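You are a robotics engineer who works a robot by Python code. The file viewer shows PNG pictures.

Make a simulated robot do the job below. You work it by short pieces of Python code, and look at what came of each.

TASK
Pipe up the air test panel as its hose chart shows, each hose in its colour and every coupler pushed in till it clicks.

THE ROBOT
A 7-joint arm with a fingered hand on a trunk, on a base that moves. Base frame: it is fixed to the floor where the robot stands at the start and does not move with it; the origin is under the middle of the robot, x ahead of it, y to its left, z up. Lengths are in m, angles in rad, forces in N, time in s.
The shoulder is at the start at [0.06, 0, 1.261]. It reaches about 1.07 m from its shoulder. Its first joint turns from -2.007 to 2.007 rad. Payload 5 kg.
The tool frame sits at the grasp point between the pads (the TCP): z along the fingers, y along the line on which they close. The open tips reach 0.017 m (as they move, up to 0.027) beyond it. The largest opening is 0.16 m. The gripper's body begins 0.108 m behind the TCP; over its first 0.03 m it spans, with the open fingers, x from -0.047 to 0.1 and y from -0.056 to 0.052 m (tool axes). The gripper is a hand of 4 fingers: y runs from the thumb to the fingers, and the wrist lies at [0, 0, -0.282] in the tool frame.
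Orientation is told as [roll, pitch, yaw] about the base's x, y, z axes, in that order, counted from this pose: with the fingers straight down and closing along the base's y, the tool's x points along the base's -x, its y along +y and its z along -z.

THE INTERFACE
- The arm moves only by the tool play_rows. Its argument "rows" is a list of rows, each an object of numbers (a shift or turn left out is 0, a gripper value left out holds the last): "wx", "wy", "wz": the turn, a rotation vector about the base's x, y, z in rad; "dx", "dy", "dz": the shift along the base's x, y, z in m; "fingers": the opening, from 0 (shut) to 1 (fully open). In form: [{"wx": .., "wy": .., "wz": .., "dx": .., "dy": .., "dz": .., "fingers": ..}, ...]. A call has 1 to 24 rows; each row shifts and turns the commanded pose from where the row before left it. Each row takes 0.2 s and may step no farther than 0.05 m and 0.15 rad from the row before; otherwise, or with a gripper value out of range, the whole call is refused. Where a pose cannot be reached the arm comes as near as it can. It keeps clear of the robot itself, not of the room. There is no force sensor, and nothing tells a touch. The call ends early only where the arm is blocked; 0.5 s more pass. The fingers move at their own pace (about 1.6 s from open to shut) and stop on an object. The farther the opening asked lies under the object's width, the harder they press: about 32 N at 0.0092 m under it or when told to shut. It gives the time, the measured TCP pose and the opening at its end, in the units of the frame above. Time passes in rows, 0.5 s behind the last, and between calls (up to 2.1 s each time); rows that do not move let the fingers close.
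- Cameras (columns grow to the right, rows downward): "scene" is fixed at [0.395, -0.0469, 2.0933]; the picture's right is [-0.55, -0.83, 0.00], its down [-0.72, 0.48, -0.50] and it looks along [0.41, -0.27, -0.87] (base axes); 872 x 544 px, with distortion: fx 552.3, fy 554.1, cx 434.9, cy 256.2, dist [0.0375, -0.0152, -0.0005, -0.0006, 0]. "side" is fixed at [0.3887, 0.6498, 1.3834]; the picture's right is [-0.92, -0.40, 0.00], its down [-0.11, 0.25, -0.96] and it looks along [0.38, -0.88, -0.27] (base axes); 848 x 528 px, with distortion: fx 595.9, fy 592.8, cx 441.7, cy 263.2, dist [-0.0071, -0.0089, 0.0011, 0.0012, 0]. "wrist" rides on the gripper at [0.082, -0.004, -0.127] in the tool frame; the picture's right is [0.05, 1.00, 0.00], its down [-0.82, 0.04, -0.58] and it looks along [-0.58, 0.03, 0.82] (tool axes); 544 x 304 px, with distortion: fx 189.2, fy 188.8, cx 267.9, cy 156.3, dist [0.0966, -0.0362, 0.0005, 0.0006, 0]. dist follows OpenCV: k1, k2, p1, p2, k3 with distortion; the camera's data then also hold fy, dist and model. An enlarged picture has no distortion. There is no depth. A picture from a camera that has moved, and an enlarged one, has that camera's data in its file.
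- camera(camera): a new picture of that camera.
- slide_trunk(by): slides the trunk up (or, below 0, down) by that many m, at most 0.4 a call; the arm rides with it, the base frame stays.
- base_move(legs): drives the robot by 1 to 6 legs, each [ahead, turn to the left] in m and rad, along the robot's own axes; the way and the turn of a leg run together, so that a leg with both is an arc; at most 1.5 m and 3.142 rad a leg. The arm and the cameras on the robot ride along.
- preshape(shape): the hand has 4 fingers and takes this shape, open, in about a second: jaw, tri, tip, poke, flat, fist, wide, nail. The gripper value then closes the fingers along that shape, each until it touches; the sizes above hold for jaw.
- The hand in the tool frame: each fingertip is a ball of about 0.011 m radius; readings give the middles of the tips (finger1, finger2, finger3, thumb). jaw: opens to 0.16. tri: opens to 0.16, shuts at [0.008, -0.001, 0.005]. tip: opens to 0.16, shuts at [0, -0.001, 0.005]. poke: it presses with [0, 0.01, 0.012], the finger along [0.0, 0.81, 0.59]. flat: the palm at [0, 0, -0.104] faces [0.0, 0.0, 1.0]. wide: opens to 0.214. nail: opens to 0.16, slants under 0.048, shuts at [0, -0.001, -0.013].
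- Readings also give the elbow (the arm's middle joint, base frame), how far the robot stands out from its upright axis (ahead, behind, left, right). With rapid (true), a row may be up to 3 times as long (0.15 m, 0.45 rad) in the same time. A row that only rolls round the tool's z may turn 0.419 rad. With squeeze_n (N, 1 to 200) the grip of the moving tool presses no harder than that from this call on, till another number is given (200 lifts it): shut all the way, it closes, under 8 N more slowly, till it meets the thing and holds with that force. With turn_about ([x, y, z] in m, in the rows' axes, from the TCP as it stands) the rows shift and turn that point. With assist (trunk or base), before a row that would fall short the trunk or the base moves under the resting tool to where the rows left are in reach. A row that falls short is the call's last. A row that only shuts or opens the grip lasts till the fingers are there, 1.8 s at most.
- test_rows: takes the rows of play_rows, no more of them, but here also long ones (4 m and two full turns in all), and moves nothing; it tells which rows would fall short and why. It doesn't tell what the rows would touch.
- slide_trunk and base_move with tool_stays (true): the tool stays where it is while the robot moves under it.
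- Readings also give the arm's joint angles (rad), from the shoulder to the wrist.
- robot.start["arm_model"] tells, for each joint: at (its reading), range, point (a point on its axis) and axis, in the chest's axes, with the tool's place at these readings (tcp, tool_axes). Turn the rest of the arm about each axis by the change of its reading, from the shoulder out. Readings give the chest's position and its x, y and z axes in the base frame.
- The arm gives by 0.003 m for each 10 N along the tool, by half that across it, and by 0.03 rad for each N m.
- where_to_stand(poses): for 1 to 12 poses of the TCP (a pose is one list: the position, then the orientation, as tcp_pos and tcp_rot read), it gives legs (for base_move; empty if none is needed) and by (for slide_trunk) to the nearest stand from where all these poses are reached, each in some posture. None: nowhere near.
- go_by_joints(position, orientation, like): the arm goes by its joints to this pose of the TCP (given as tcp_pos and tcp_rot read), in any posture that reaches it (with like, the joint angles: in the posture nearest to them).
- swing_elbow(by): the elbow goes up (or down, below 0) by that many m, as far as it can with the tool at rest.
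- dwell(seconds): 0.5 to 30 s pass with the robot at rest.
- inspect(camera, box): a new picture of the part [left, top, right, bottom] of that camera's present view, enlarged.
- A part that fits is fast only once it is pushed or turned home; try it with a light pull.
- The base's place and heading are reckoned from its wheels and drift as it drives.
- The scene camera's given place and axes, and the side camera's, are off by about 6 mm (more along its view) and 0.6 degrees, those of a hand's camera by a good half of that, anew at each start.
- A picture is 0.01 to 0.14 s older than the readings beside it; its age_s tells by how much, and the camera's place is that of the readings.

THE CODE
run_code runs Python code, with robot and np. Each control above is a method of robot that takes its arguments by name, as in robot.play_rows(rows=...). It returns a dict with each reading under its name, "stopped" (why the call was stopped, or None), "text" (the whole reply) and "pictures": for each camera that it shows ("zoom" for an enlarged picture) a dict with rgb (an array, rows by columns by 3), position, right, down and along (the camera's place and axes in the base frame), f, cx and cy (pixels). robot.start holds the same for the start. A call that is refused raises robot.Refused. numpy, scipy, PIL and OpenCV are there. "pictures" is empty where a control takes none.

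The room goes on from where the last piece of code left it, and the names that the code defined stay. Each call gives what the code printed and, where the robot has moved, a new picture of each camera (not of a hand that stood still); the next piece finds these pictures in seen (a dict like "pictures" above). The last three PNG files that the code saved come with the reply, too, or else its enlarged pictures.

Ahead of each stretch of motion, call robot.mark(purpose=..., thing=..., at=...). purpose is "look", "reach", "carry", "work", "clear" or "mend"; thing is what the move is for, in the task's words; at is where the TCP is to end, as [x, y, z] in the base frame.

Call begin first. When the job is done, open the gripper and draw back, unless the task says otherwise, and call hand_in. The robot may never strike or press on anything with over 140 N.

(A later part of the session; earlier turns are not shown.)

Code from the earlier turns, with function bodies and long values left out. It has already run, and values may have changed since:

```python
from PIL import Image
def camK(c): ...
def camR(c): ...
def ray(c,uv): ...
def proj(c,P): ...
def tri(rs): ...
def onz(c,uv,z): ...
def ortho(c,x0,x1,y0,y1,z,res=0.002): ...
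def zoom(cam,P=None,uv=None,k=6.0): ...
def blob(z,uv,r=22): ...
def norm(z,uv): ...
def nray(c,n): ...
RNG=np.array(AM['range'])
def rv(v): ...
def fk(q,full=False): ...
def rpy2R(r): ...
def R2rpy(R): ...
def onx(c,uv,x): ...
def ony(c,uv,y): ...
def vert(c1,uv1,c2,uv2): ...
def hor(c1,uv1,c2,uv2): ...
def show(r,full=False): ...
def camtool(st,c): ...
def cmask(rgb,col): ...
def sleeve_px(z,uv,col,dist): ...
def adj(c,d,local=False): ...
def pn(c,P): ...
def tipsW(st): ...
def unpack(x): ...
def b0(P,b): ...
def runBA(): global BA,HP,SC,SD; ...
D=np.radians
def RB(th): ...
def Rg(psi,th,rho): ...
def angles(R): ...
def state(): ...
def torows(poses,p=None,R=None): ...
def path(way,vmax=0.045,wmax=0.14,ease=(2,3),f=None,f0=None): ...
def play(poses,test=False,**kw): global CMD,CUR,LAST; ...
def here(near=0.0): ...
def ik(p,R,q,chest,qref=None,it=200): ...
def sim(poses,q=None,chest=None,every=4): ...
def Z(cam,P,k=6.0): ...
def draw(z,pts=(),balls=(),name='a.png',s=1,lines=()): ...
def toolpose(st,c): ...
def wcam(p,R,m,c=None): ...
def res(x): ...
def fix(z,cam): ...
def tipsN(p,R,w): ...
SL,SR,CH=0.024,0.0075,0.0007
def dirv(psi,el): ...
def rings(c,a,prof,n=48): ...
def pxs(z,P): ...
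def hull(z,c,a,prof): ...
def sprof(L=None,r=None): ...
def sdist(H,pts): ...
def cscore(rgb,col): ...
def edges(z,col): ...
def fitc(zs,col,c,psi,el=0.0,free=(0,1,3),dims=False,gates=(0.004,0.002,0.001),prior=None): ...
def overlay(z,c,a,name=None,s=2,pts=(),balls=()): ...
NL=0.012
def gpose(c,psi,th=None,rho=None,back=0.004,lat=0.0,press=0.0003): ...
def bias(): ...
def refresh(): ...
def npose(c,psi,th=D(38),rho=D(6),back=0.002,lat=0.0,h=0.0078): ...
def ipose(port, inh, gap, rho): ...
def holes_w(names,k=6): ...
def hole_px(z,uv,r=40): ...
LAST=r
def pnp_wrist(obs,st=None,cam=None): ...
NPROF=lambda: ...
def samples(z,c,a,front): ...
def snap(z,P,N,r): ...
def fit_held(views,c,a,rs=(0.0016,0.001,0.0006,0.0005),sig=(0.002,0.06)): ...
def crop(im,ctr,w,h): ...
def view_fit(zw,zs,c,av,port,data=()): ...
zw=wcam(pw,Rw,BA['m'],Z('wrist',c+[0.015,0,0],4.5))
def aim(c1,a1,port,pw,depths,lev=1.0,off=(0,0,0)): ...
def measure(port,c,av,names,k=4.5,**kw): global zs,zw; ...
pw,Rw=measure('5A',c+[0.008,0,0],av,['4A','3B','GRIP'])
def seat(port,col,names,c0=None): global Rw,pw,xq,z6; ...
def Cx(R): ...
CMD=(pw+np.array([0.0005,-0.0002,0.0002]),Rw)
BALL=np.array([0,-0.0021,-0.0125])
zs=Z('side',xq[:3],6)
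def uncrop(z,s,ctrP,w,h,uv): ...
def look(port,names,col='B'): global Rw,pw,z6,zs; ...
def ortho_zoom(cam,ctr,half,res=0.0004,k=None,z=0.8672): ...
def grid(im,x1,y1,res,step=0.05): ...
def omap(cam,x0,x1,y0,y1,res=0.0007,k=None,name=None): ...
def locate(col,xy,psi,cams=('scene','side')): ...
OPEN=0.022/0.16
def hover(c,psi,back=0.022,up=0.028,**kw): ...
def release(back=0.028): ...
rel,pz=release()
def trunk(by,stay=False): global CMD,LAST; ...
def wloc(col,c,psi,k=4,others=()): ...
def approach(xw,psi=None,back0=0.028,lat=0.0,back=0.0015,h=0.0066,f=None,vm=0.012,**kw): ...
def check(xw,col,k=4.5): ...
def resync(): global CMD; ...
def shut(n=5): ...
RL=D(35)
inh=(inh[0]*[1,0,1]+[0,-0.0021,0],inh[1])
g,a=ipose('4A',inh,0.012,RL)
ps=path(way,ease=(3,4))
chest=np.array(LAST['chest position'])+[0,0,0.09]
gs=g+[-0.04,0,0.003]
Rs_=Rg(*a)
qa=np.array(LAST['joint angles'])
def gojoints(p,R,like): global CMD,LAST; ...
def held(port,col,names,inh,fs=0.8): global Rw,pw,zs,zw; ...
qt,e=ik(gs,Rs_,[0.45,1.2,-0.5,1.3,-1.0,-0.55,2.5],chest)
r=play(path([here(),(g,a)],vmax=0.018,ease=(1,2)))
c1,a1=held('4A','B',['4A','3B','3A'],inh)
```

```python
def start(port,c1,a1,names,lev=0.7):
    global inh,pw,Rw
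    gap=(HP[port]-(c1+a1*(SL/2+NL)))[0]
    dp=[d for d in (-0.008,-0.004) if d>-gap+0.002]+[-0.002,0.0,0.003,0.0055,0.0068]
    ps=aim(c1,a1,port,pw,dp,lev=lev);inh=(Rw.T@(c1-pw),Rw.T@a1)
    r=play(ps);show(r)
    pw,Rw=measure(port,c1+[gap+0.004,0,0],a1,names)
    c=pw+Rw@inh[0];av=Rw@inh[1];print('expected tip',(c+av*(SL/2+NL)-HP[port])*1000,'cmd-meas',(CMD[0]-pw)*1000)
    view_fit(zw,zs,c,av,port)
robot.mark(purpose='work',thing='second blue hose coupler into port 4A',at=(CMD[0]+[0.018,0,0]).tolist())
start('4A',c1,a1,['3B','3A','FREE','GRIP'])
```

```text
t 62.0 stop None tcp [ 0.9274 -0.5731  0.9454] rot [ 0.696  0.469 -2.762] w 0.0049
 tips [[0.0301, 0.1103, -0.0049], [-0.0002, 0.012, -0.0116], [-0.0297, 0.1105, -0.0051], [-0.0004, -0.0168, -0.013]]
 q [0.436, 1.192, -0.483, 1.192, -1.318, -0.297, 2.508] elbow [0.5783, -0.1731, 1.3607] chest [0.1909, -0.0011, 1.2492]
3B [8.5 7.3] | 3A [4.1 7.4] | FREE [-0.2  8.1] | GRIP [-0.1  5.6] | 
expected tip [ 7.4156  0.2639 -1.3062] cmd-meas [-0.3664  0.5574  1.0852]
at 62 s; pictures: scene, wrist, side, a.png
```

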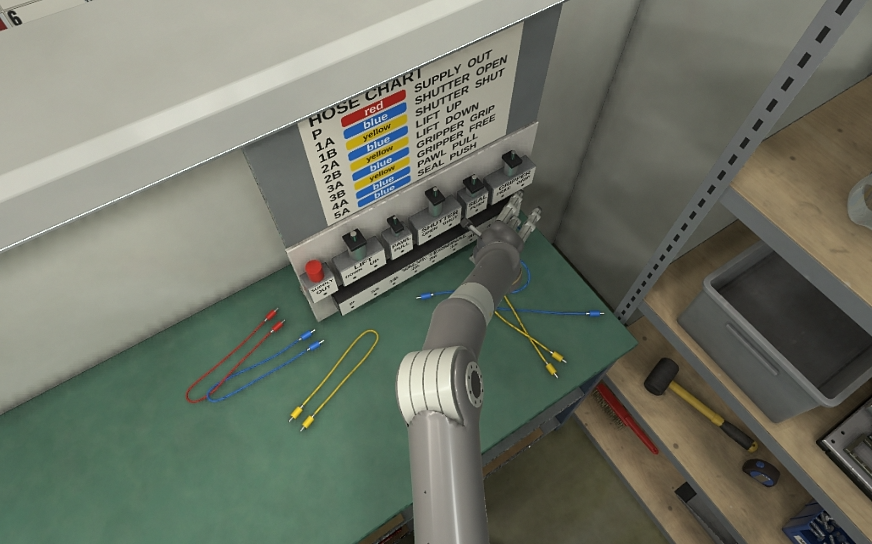

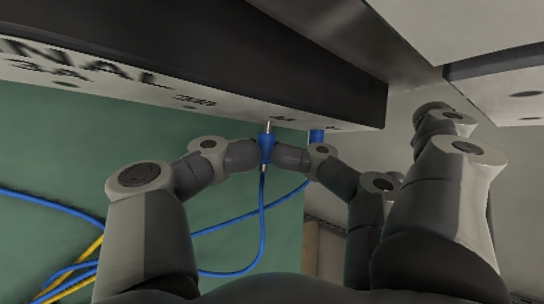

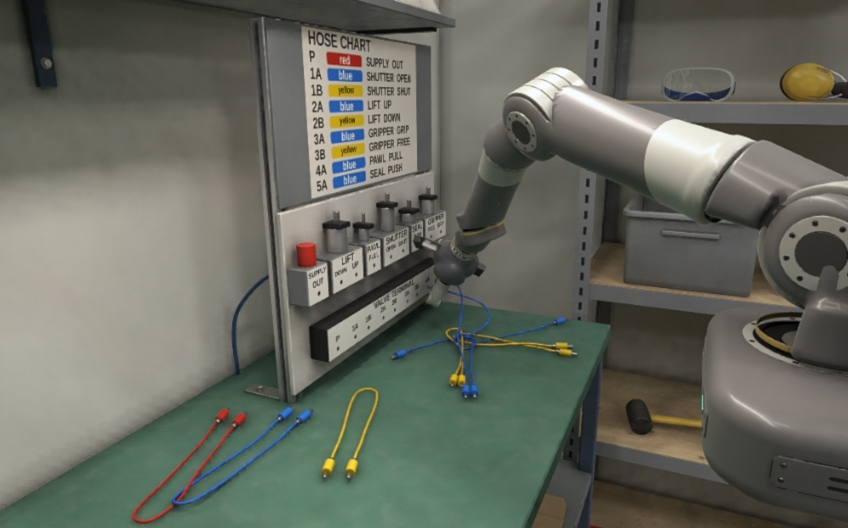

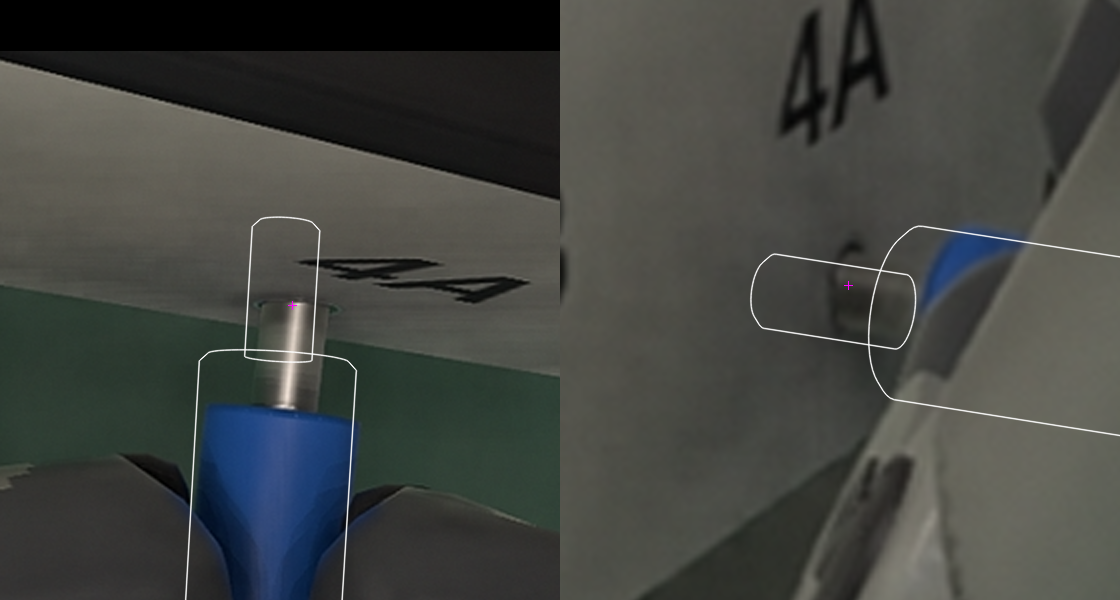

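```python
p0,R0c=CMD
r=play([(p0+[0,-0.0003,0.0015],R0c,None),(p0+[0.0015,-0.0003,0.0016],R0c,None),(p0+[0.003,-0.0003,0.0016],R0c,None),(p0+[0.0042,-0.0003,0.0016],R0c,None)],squeeze_n=12);show(r)
inh=(inh[0]-0.005*inh[1],inh[1])
pw,Rw=measure('4A',HP['4A']-[0.018,0,0],np.array([1.,0,0]),['3B','3A','FREE','GRIP'])
c=pw+Rw@inh[0];av=Rw@inh[1];print('expected tip',(c+av*(SL/2+NL)-HP['4A'])*1000,'cmd-meas',(CMD[0]-pw)*1000)
view_fit(zw,zs,c,av,'4A')
```

```text
t 63.3 stop None tcp [ 0.9321 -0.5728  0.9481] rot [ 0.696  0.469 -2.762] w 0.0047
 tips [[0.0297, 0.0962, 0.0036], [-0.0002, 0.012, -0.0116], [-0.0298, 0.0955, 0.0037], [-0.0004, -0.0168, -0.013]]
 q [0.436, 1.197, -0.487, 1.173, -1.368, -0.293, 2.562] elbow [0.5816, -0.1743, 1.3561] chest [0.1908, -0.0012, 1.2492]
3B [2.9 5.6] | 3A [0.1 6.3] | FREE [1.7 5.4] | GRIP [2.2 4.1] | 
expected tip [6.8017 0.3373 0.7959] cmd-meas [-0.5483  0.1108  0.4599]
at 63 s; pictures: scene, wrist, side, a.png
```

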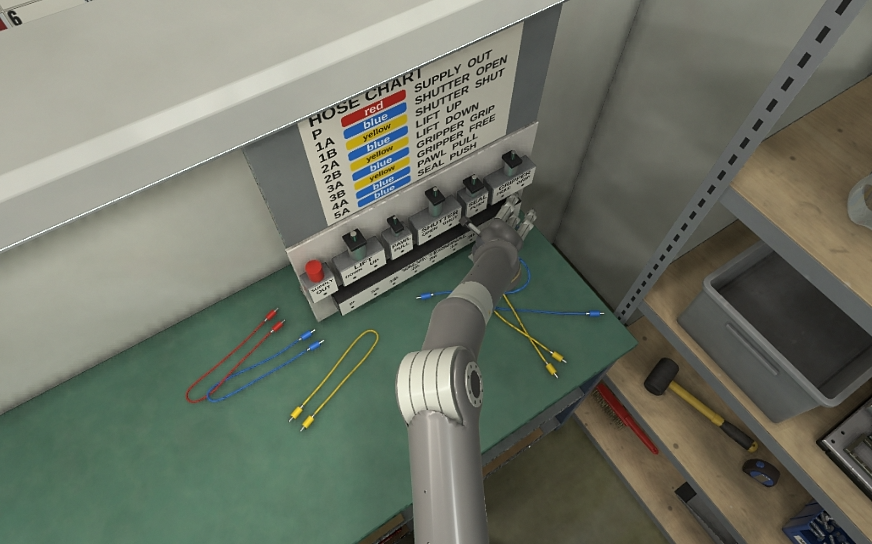

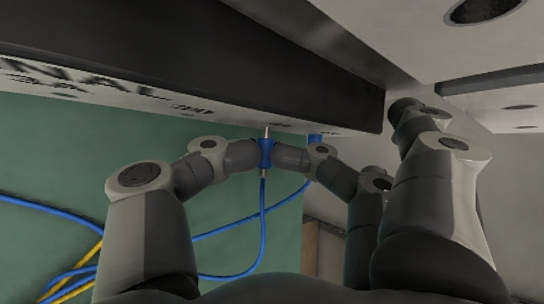

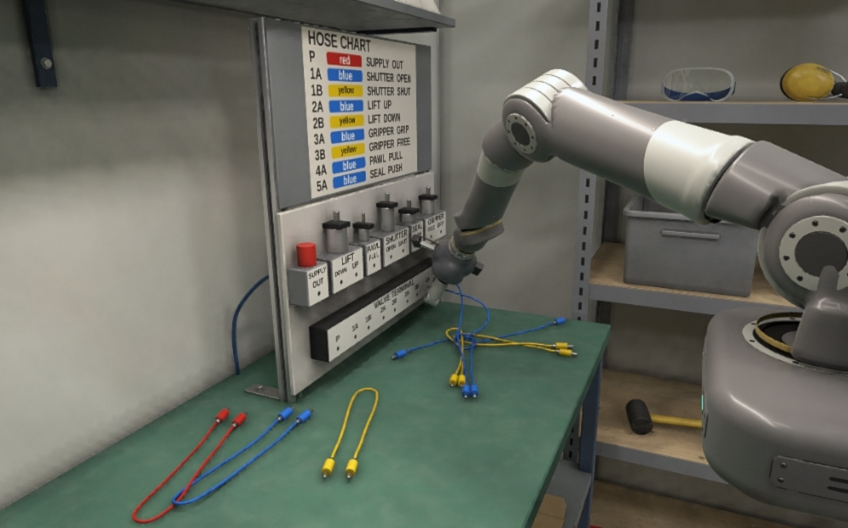

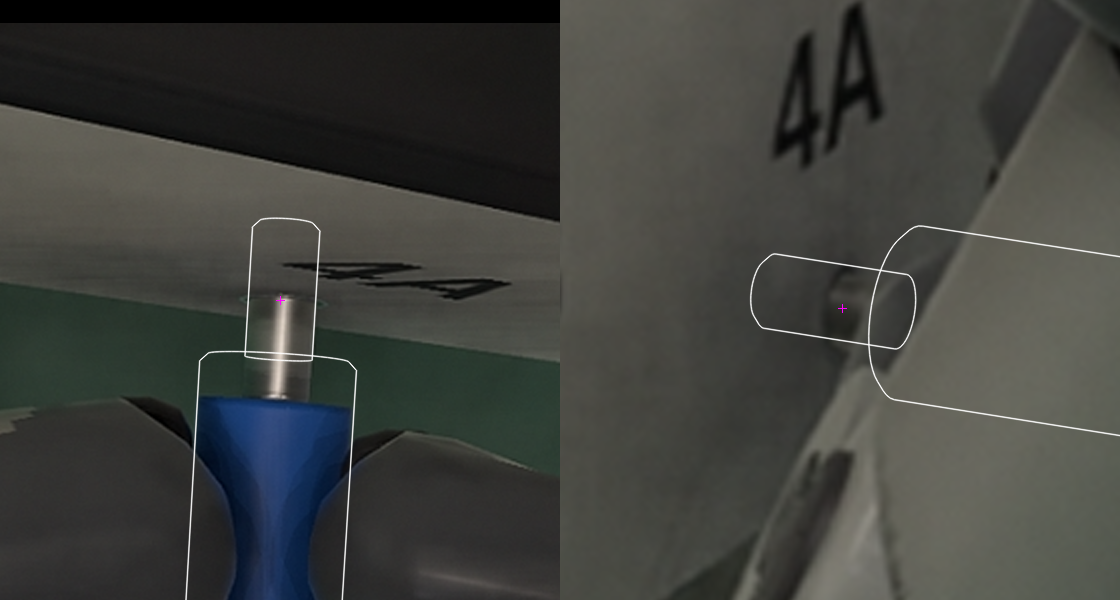

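```python
cq=HP['4A']-[0.0213,0,0];aq=np.array([1.,0,0])
z6=wcam(pw,Rw,BA['m'],Z('wrist',cq-[0.004,0,0],4.5));zs=Z('side',cq,6)
overlay(z6,cq,aq,'a.png',2,pts=[HP['4A']])
im=overlay(zs,cq,aq,None,4,pts=[HP['4A']]);Image.fromarray(crop(im,pxs(zs,cq)[0]*4,1100,800)).save('b.png')
print(np.degrees(angles(Rw)),Rw.T@(cq-pw)*1000,Rw.T@aq)
```

```text
[ 0.9912 33.4283 34.9219] [-6.3431 -2.304  -0.5725] [0.829  0.0142 0.5591]
at 63 s; pictures: a.png, b.png
```

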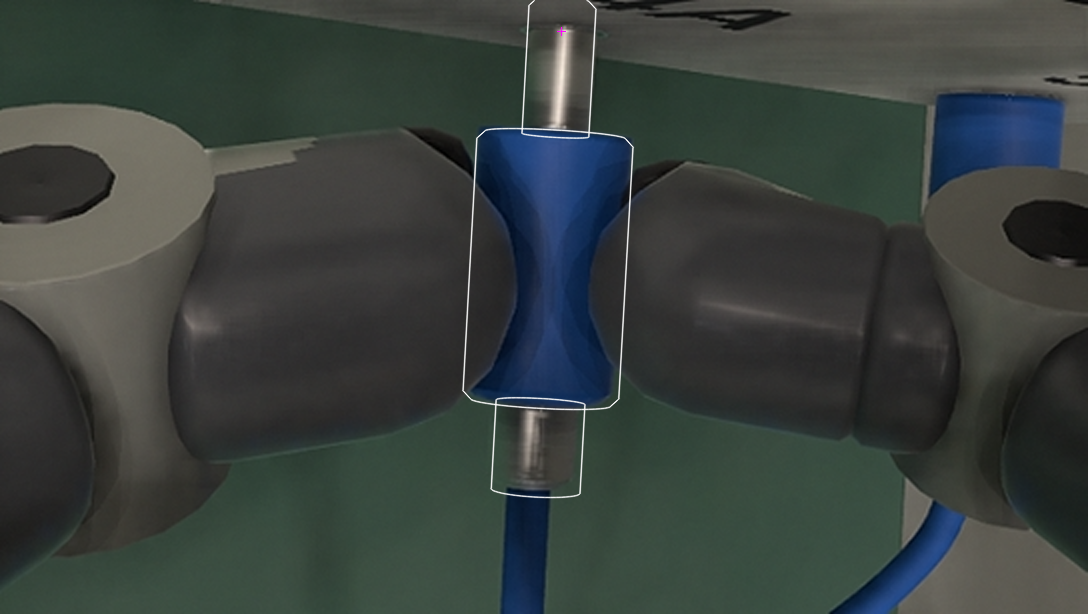

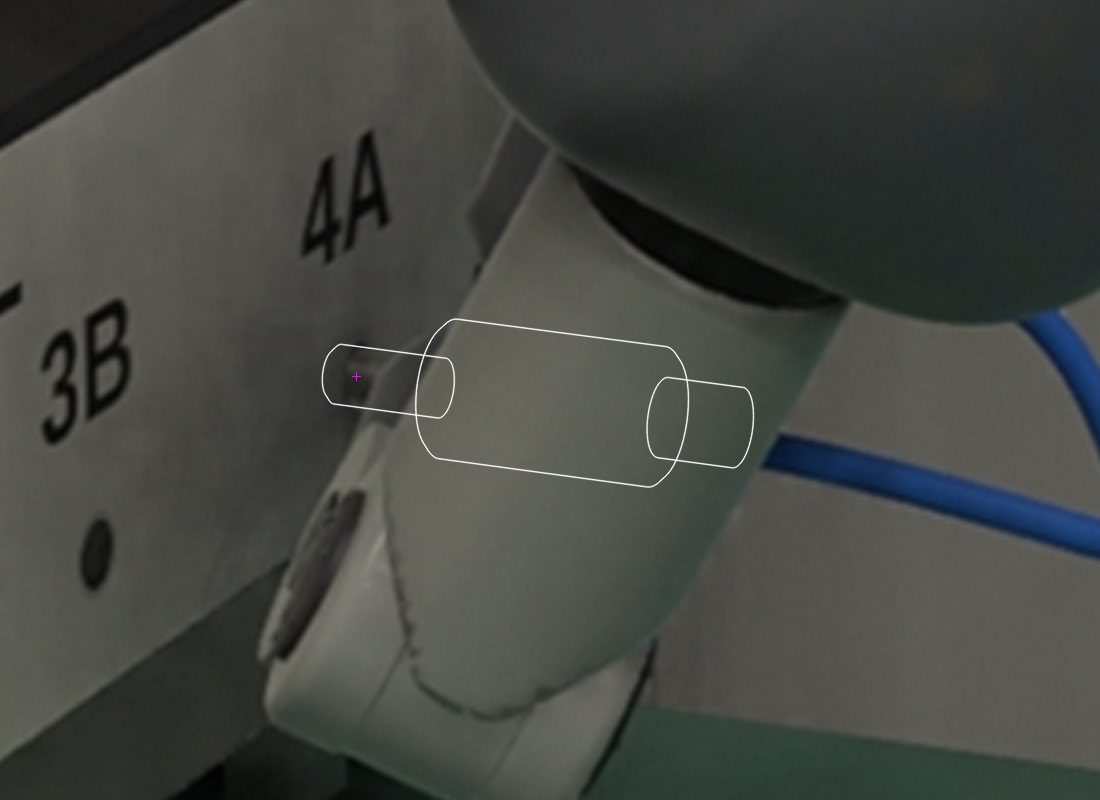

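```python
inh=(Rw.T@(cq-pw),Rw.T@aq)
p0,R0c=CMD
r=play([(p0,R0c,0.0),(p0+[0.0012,-0.0002,0.0004],R0c,None),(p0+[0.0026,-0.0002,0.0005],R0c,None),(p0+[0.004,-0.0002,0.0005],R0c,None)],squeeze_n=26);show(r)
b_free=np.array([-0.0003,0.0002,0.0005])
look('4A',['3B','3A','FREE','GRIP'])
```

```text
t 64.6 stop None tcp [ 0.9349 -0.5743  0.9492] rot [ 0.698  0.466 -2.763] w 0.0033
 tips [[0.0303, 0.0946, 0.0034], [0.0006, 0.0111, -0.0125], [-0.03, 0.0948, 0.0043], [-0.0004, -0.0168, -0.013]]
 q [0.433, 1.201, -0.489, 1.164, -1.396, -0.293, 2.594] elbow [0.5831, -0.1722, 1.3563] chest [0.1908, -0.0012, 1.2491]
3B [12.4 -2.8] | 3A [ 6.7 -7.6] | FREE [ 1.6 -6.8] | GRIP [ 3.4 -3.9] | 
front if unslipped [-6.8984 -0.5746  0.5661] deflection [-1.3418 -0.2817  0.1201] force [-7.6472 -2.9696 -0.7939]
at 65 s; pictures: scene, wrist, side, a.png
```

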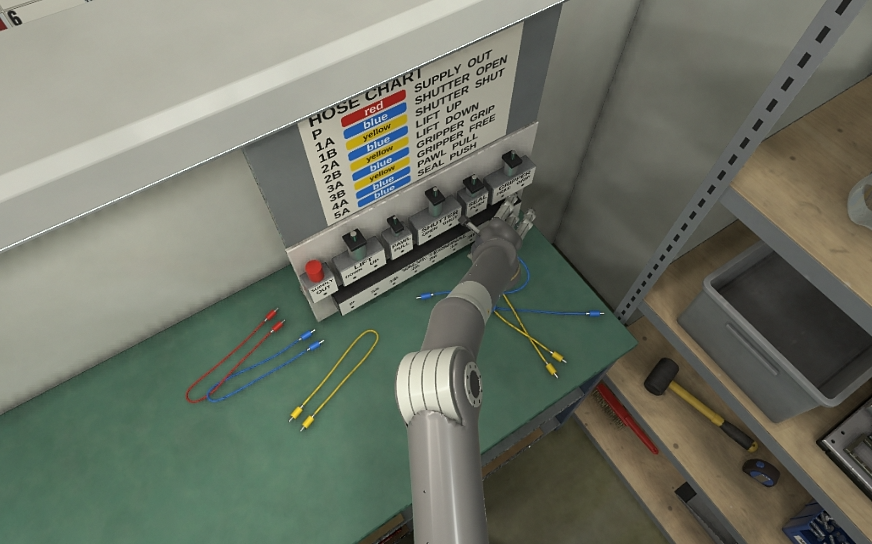

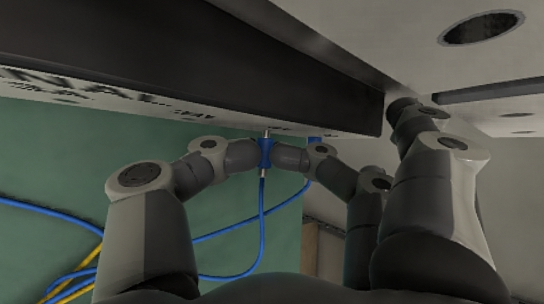

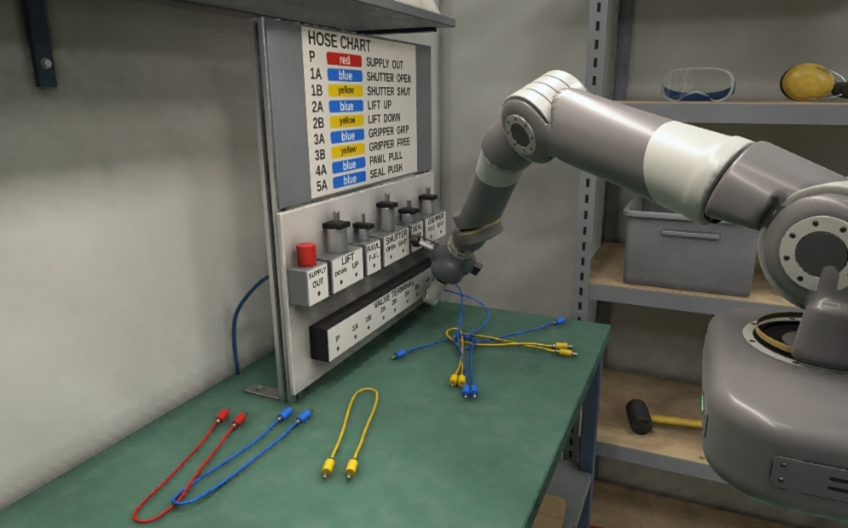

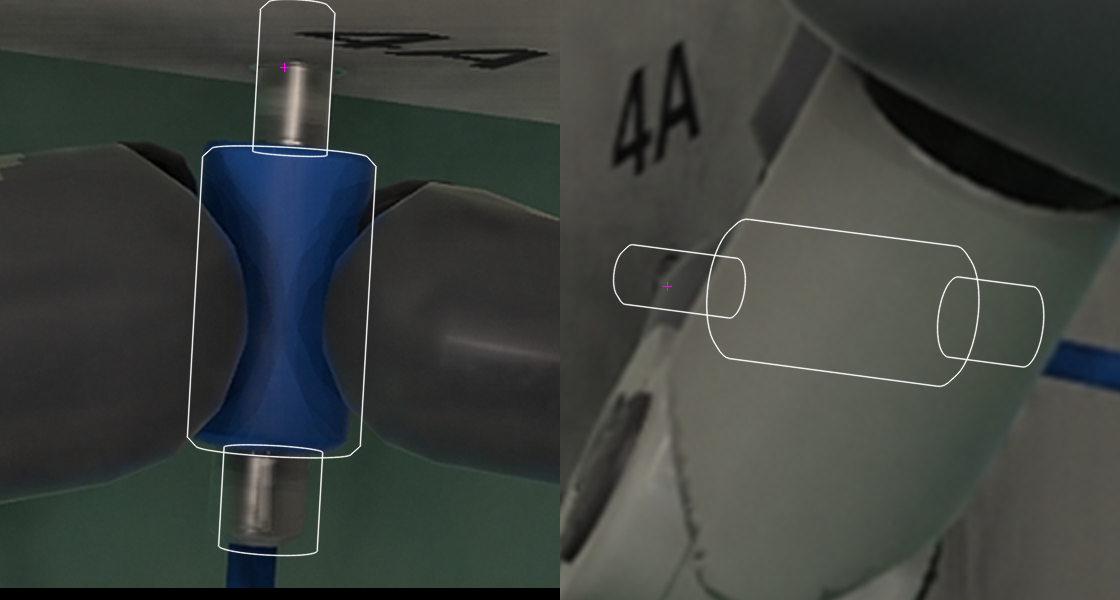

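```python
def regrip(port,gap,rho,th=D(45),droop=0.002,dy=0.0):
    global inh
    b=CMD[0]-pw;b=np.clip(b,-0.0006,0.0006)
    pin=HP[port]+[-gap-0.019,dy,-droop]
    a=np.array([0,th,rho]);Rr=Rg(*a);g=pin-Rr@BALL+b
    o=0.020/0.16
    ps=[(CMD[0],CMD[1],o)]+path([here(),(g,a)],vmax=0.007,wmax=0.09,ease=(1,1),f=o)+[(g,Rr,0.0)]
    r=play(ps,squeeze_n=200);show(r)
    inh=(BALL+Rr.T@np.array([0.007,0,0.0004]),Rr.T@np.array([1.,0,0]))
regrip('4A',0.0067,RL)
b_free=CMD[0]*0
look('4A',['3B','3A','FREE','GRIP'])
```

```text
t 68.3 stop None tcp [ 0.934  -0.5802  0.936 ] rot [ 0.775  0.611 -2.622] w 0.0086
 tips [[0.0294, 0.1114, -0.0048], [0.0001, 0.0131, -0.0133], [-0.0298, 0.1092, -0.0019], [0.0, -0.0166, -0.0161]]
 q [0.501, 1.241, -0.469, 1.208, -0.761, -0.539, 2.063] elbow [0.5752, -0.1926, 1.3383] chest [0.1912, -0.0013, 1.2492]
3B [5.3 0.9] | 3A [ 2.7 -2.5] | 
front if unslipped [-4.4211  0.1143 -2.5501] deflection [ 1.6329 -0.3761 -1.2473] force [ 6.132   0.2341 -4.3609]
at 68 s; pictures: scene, wrist, side, a.png
```

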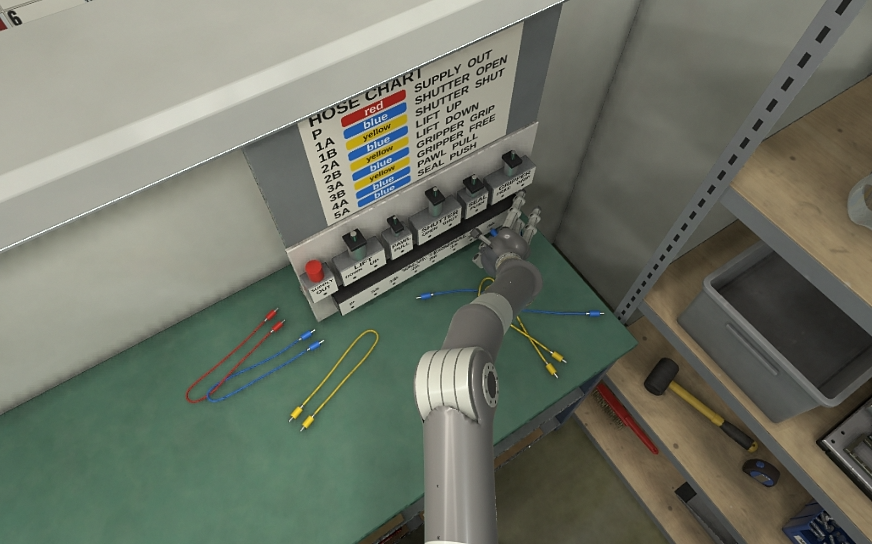

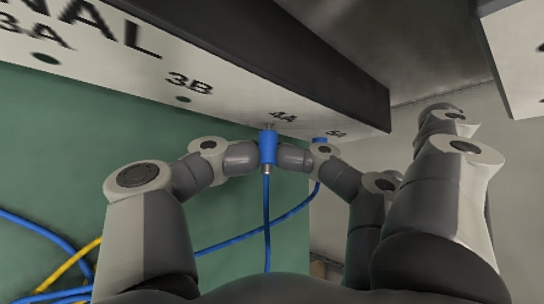

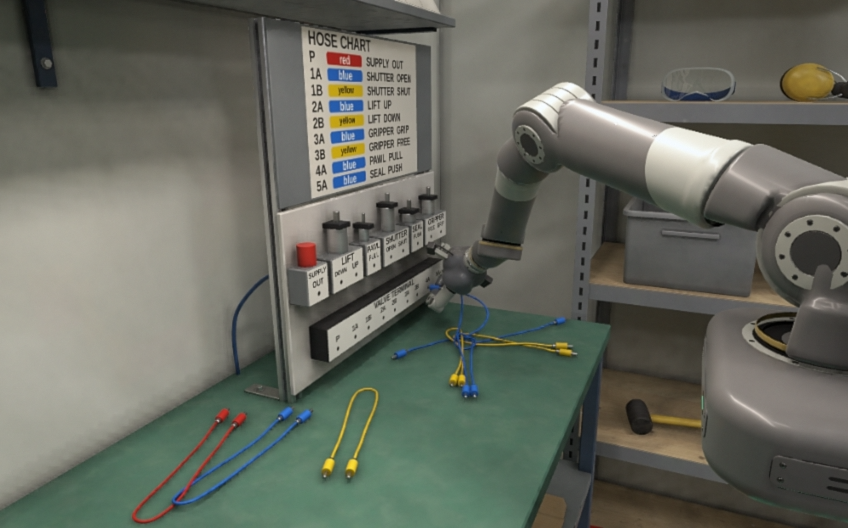

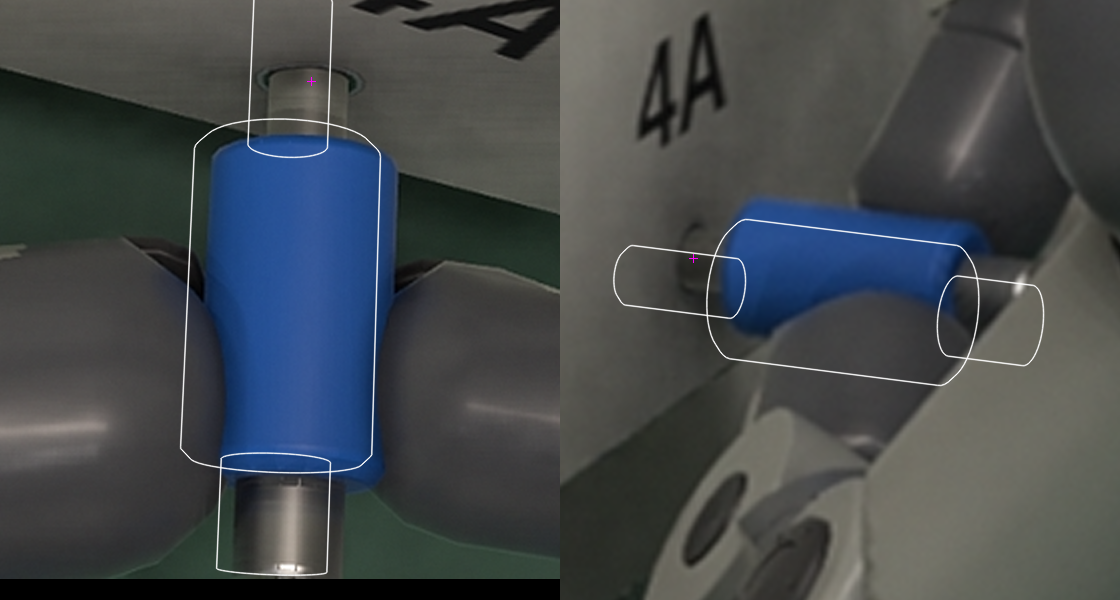

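```python
def pushhome(port,names,gap=0.006,over=0.0078,dv=(1,0.28,0.25)):
    global b_free,pw0
    p0,R0c=CMD;b_free=CMD[0]-pw;pw0=pw.copy();dv=np.array(dv)
    ks=[0.003,0.006,0.009,0.0115,gap+over]
    r=play([(p0+min(k,over)*dv+[max(k-over,0),0,0],R0c,None) for k in ks]);show(r)
    look(port,names);print('hand moved',(pw-pw0)*1000)
inh=(Rw.T@(HP['4A']-[0.018,0,0]-pw),Rw.T@np.array([1.,0,0]))
pushhome('4A',['3B','3A','FREE','GRIP'])
```

```text
t 69.5 stop None tcp [ 0.9363 -0.5813  0.9352] rot [ 0.774  0.611 -2.628] w 0.0097
 tips [[0.0304, 0.0946, 0.0049], [0.0001, 0.0131, -0.0133], [-0.0299, 0.0981, 0.0041], [0.0, -0.0166, -0.0163]]
 q [0.503, 1.248, -0.461, 1.183, -0.791, -0.515, 2.082] elbow [0.5717, -0.2005, 1.3371] chest [0.1914, -0.0001, 1.2496]
3B [4.  6.4] | 3A [2.4 5. ] | 
front if unslipped [-1.8618 -0.8327 -0.3768] deflection [-9.6993 -2.9666 -2.3279] force [-54.8079 -25.5197 -23.7546]
hand moved [ 4.1007 -0.7826 -0.3779]
at 70 s; pictures: scene, wrist, side, a.png
```

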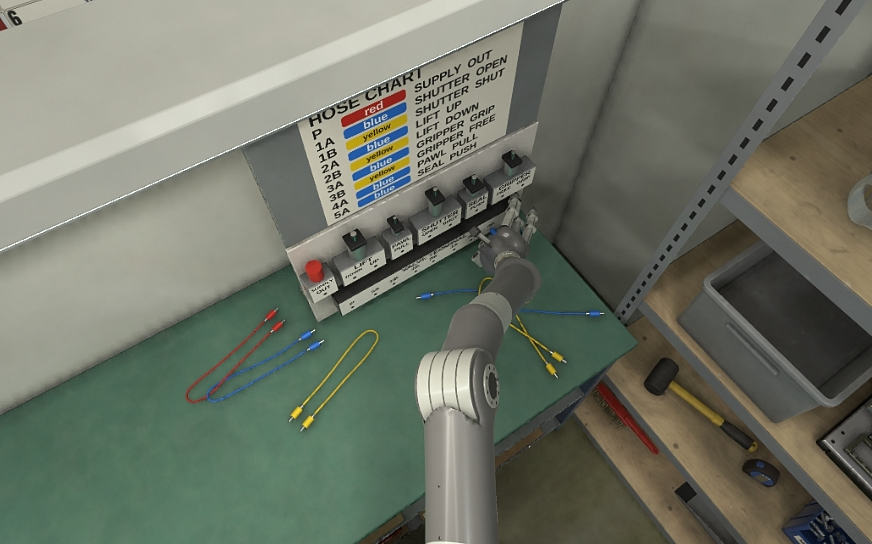

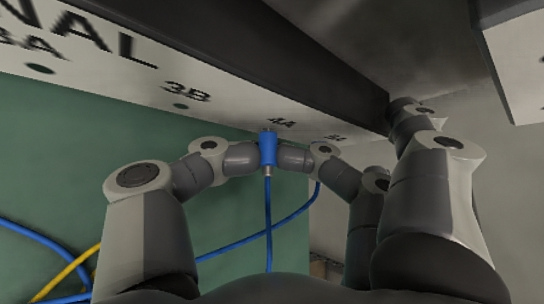

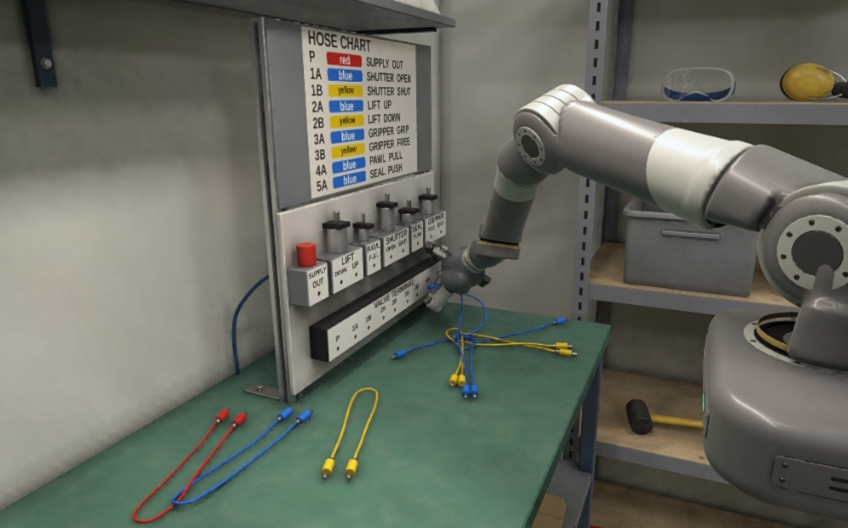

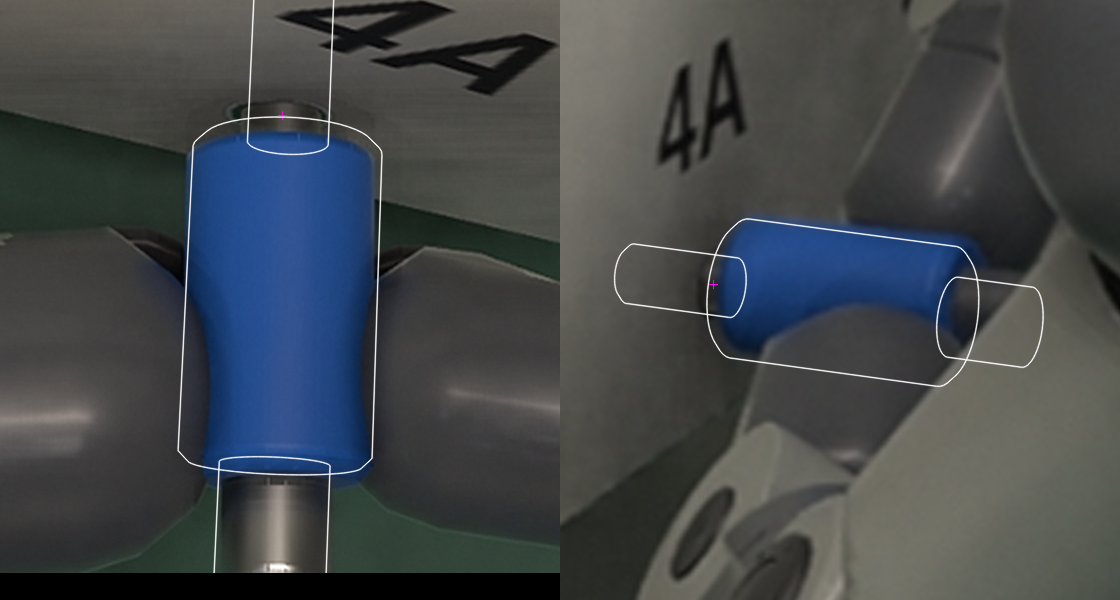

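```python
p0,R0c=CMD
r=play([(p0+[0.0015,0.0006,0.0005],R0c,None),(p0+[0.003,0.0009,0.0007],R0c,None)]);show(r)
look('4A',['3B','3A','FREE','GRIP']);print('hand moved',(pw-pw0)*1000)
```

```text
t 70.1 stop None tcp [ 0.9408 -0.5803  0.9355] rot [ 0.774  0.611 -2.628] w 0.0096
 tips [[0.0304, 0.0946, 0.0049], [0.0001, 0.0131, -0.0133], [-0.0299, 0.0981, 0.0041], [0.0, -0.0166, -0.0163]]
 q [0.504, 1.251, -0.459, 1.173, -0.801, -0.506, 2.089] elbow [0.5779, -0.1973, 1.3388] chest [0.1917, -0.0003, 1.2495]
3B [8.5 1.5] | 3A [ 3.9 -3.1] | 
front if unslipped [ 1.7206 -0.8688 -0.4314] deflection [-9.1248 -3.9107 -3.0687] force [-53.8548 -30.1505 -26.2927]
hand moved [ 7.6752 -0.8267 -0.4187]
at 70 s; pictures: scene, wrist, side, a.png
```

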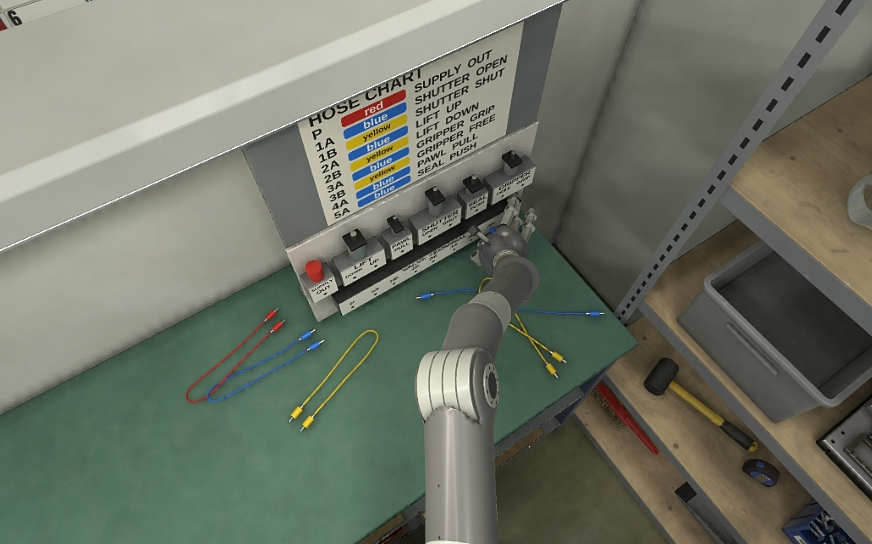

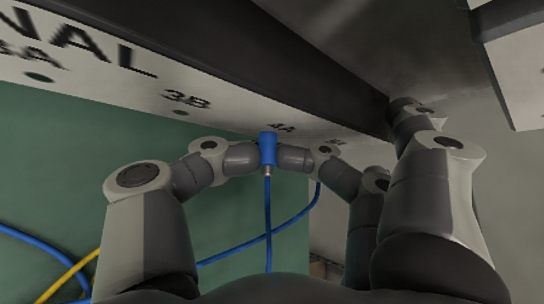

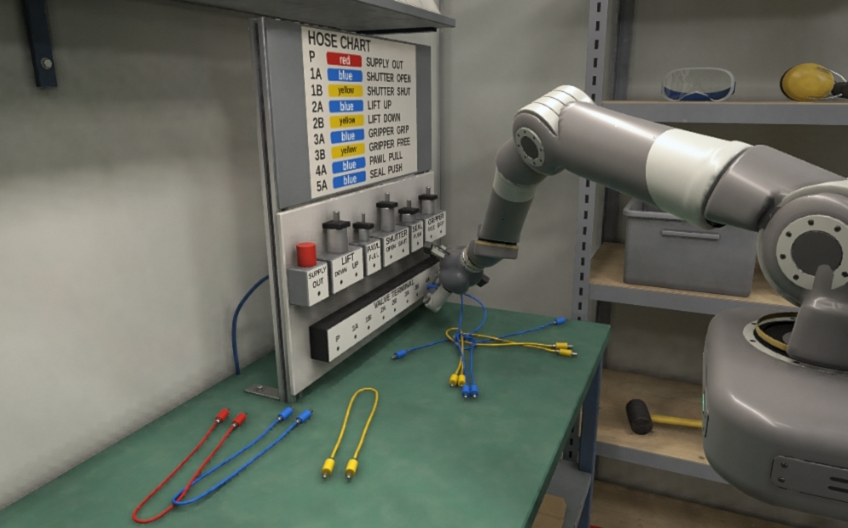

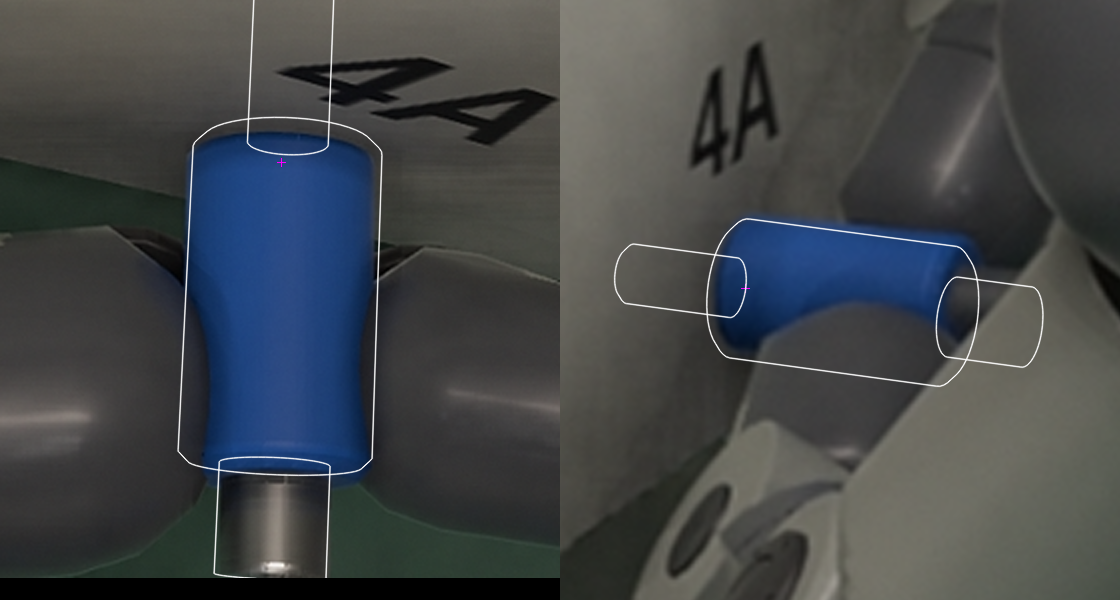

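```python
def pull(port,names,amt=0.003,dv=(1,0.3,0.25)):
    p0,R0c=CMD;pz=pw+b_free*np.array([0.3,1,1])+[-0.0013,0,0]
    robot.mark(purpose='work',thing='light pull on the coupler in '+port,at=pz.tolist())
    r=play([((p0+pz)/2,R0c,None),(pz,R0c,None),(pz-amt*np.array(dv),R0c,None)]);show(r)
    look(port,names)
pull('4A',['3B','3A','FREE','GRIP'])
omap('scene',0.52,0.95,-0.74,-0.15,0.0006,name='b.png')
zq=Z('side',np.array([0.75,-0.48,0.867]),3.2);Image.fromarray(zq['rgb']).save('c.png')
```

```text
t 71.2 stop None tcp [ 0.9403 -0.5796  0.9363] rot [ 0.78   0.613 -2.621] w 0.0086
 tips [[0.0304, 0.0946, 0.0049], [0.0001, 0.0131, -0.0133], [-0.0307, 0.0966, 0.0043], [0.0, -0.0166, -0.0163]]
 q [0.511, 1.25, -0.456, 1.178, -0.787, -0.52, 2.075] elbow [0.5706, -0.202, 1.3352] chest [0.1915, -0.0, 1.2487]
3B [ 5.6 -2.9] | 3A [ 1.5 -8.1] | 
front if unslipped [ 0.4854 -0.614   0.0159] deflection [2.0002 1.0876 1.1716] force [12.6603  7.6395  8.3664]
at 71 s; pictures: scene, wrist, side, a.png, b.png, c.png
```

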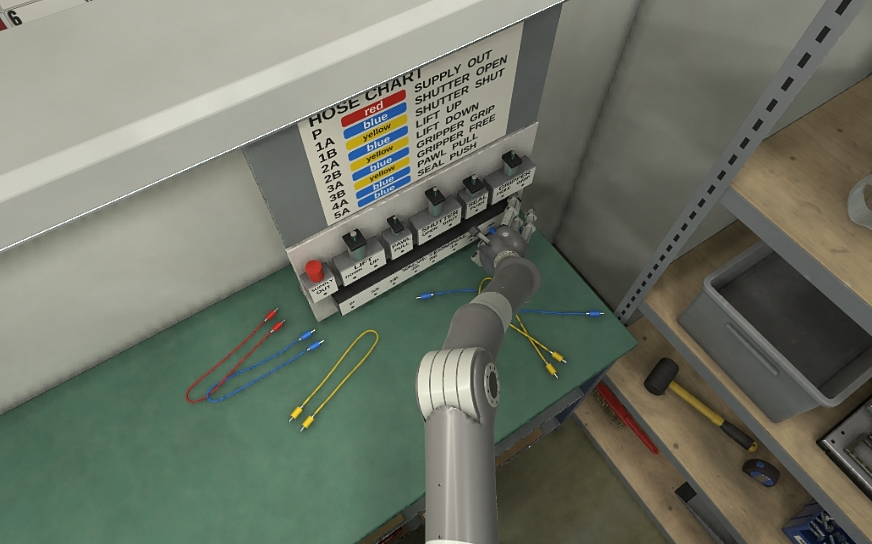

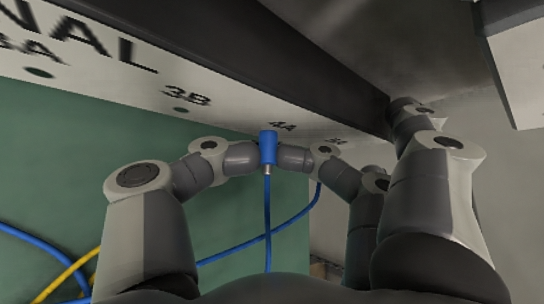

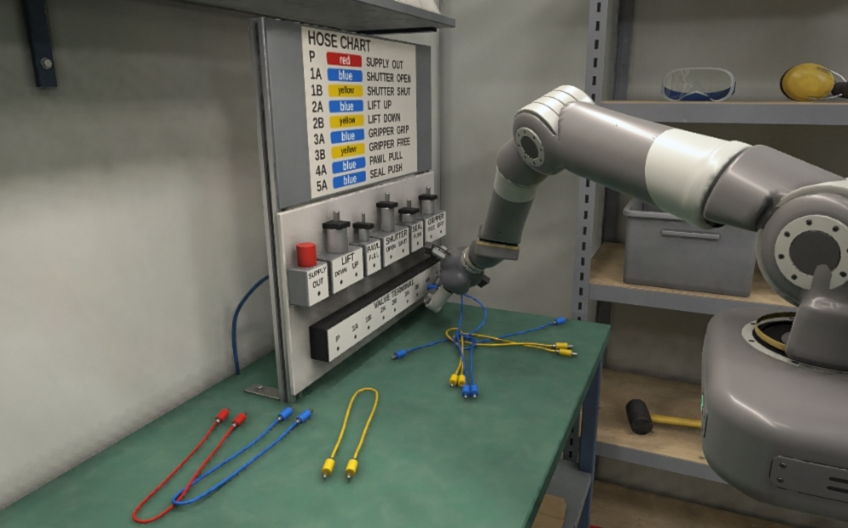

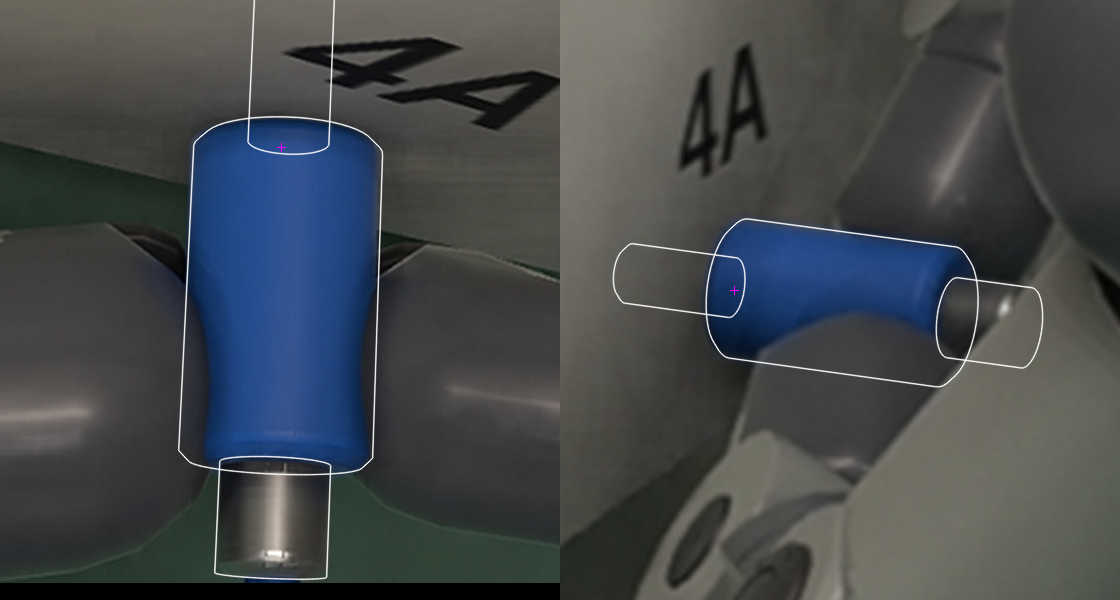

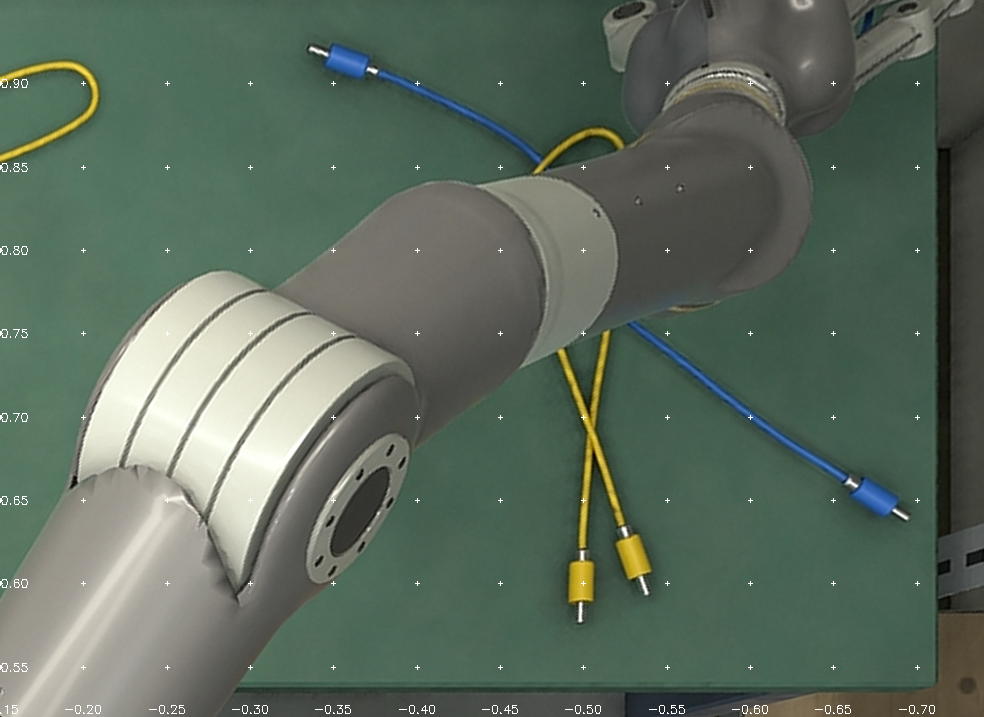

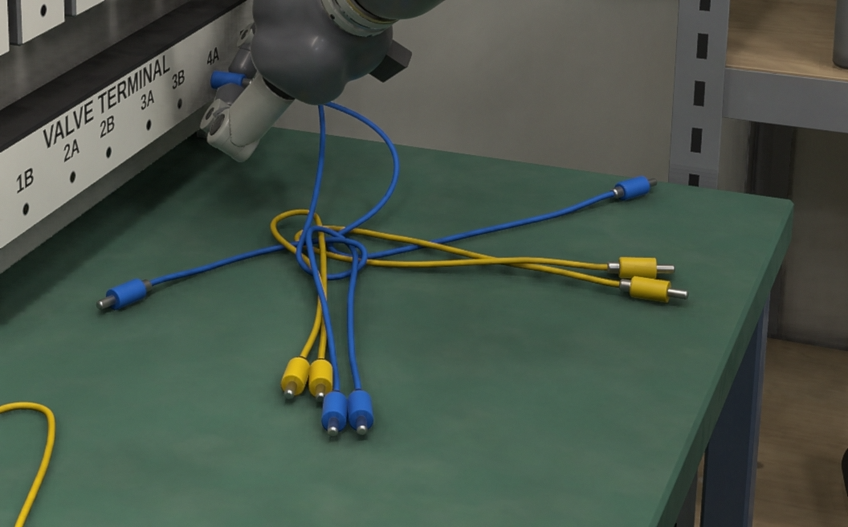

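```python
xc=locate('Y',(0.616,-0.529),D(-160))
def leave(mids,h,ha,back=0.034):
    global pz
    pz=pw+b_free*np.array([0.3,1,1]);a0=here()[1]
    way=[(pz,a0),(pz+[-back,0.003*np.sign(a0[2]),0.006],a0)]+[(np.array(p,float),D(np.array(a,float))) for p,a in mids]+[(h,ha)]
    return [(pz,CMD[1],OPEN)],path(way,f=OPEN,ease=(2,3))
h,ha=hover(xc[:3],xc[3])
rel,ps=leave([([0.78,-0.58,0.99],[-70,38,15])],h,ha);print(len(ps))
q=sim(ps,every=3);play(ps,test=True);
```

```text
coupler [ 0.6158 -0.5297  0.8674] -160.8461085908966 0.00020189270768014345 [165, 162]
25
0 [ 0.5   1.22 -0.46  1.24 -0.73 -0.56  2.03] 0.0 elbow [ 0.57 -0.2   1.35] wrist [ 0.73 -0.46  1.1 ]
3 [ 0.43  1.07 -0.5   1.49 -0.61 -0.43  2.02] 0.0 elbow [ 0.57 -0.17  1.4 ] wrist [ 0.69 -0.43  1.14]
6 [ 0.39  1.   -0.47  1.49 -0.58 -0.03  2.12] 0.0 elbow [ 0.56 -0.15  1.43] wrist [ 0.72 -0.4   1.17]
9 [ 0.35  1.01 -0.49  1.41 -0.49  0.33  2.21] 0.0 elbow [ 0.57 -0.14  1.43] wrist [ 0.76 -0.4   1.2 ]
12 [ 0.3   1.07 -0.58  1.31 -0.41  0.63  2.38] 0.0 elbow [ 0.58 -0.13  1.41] wrist [ 0.78 -0.4   1.2 ]
15 [ 0.28  1.16 -0.66  1.19 -0.36  0.93  2.57] 0.0 elbow [ 0.6  -0.12  1.38] wrist [ 0.8  -0.41  1.19]
18 [ 0.31  1.27 -0.72  1.05 -0.32  1.24  2.75] 0.0 elbow [ 0.6  -0.14  1.33] wrist [ 0.82 -0.43  1.17]
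21 [ 0.39  1.4  -0.76  0.88 -0.29  1.56  2.91] 0.0 elbow [ 0.6  -0.17  1.29] wrist [ 0.82 -0.46  1.14]
24 [ 0.44  1.46 -0.77  0.78 -0.29  1.72  2.99] 0.0001 elbow [ 0.59 -0.19  1.26] wrist [ 0.81 -0.49  1.12]
every row is in reach
fingertips at the last pose, as now bent (base frame): [[0.582, -0.442, 0.921], [0.642, -0.507, 0.908], [0.626, -0.422, 0.885], [0.653, -0.534, 0.908]]
at 71 s; pictures: scene, wrist, side, a.png
```

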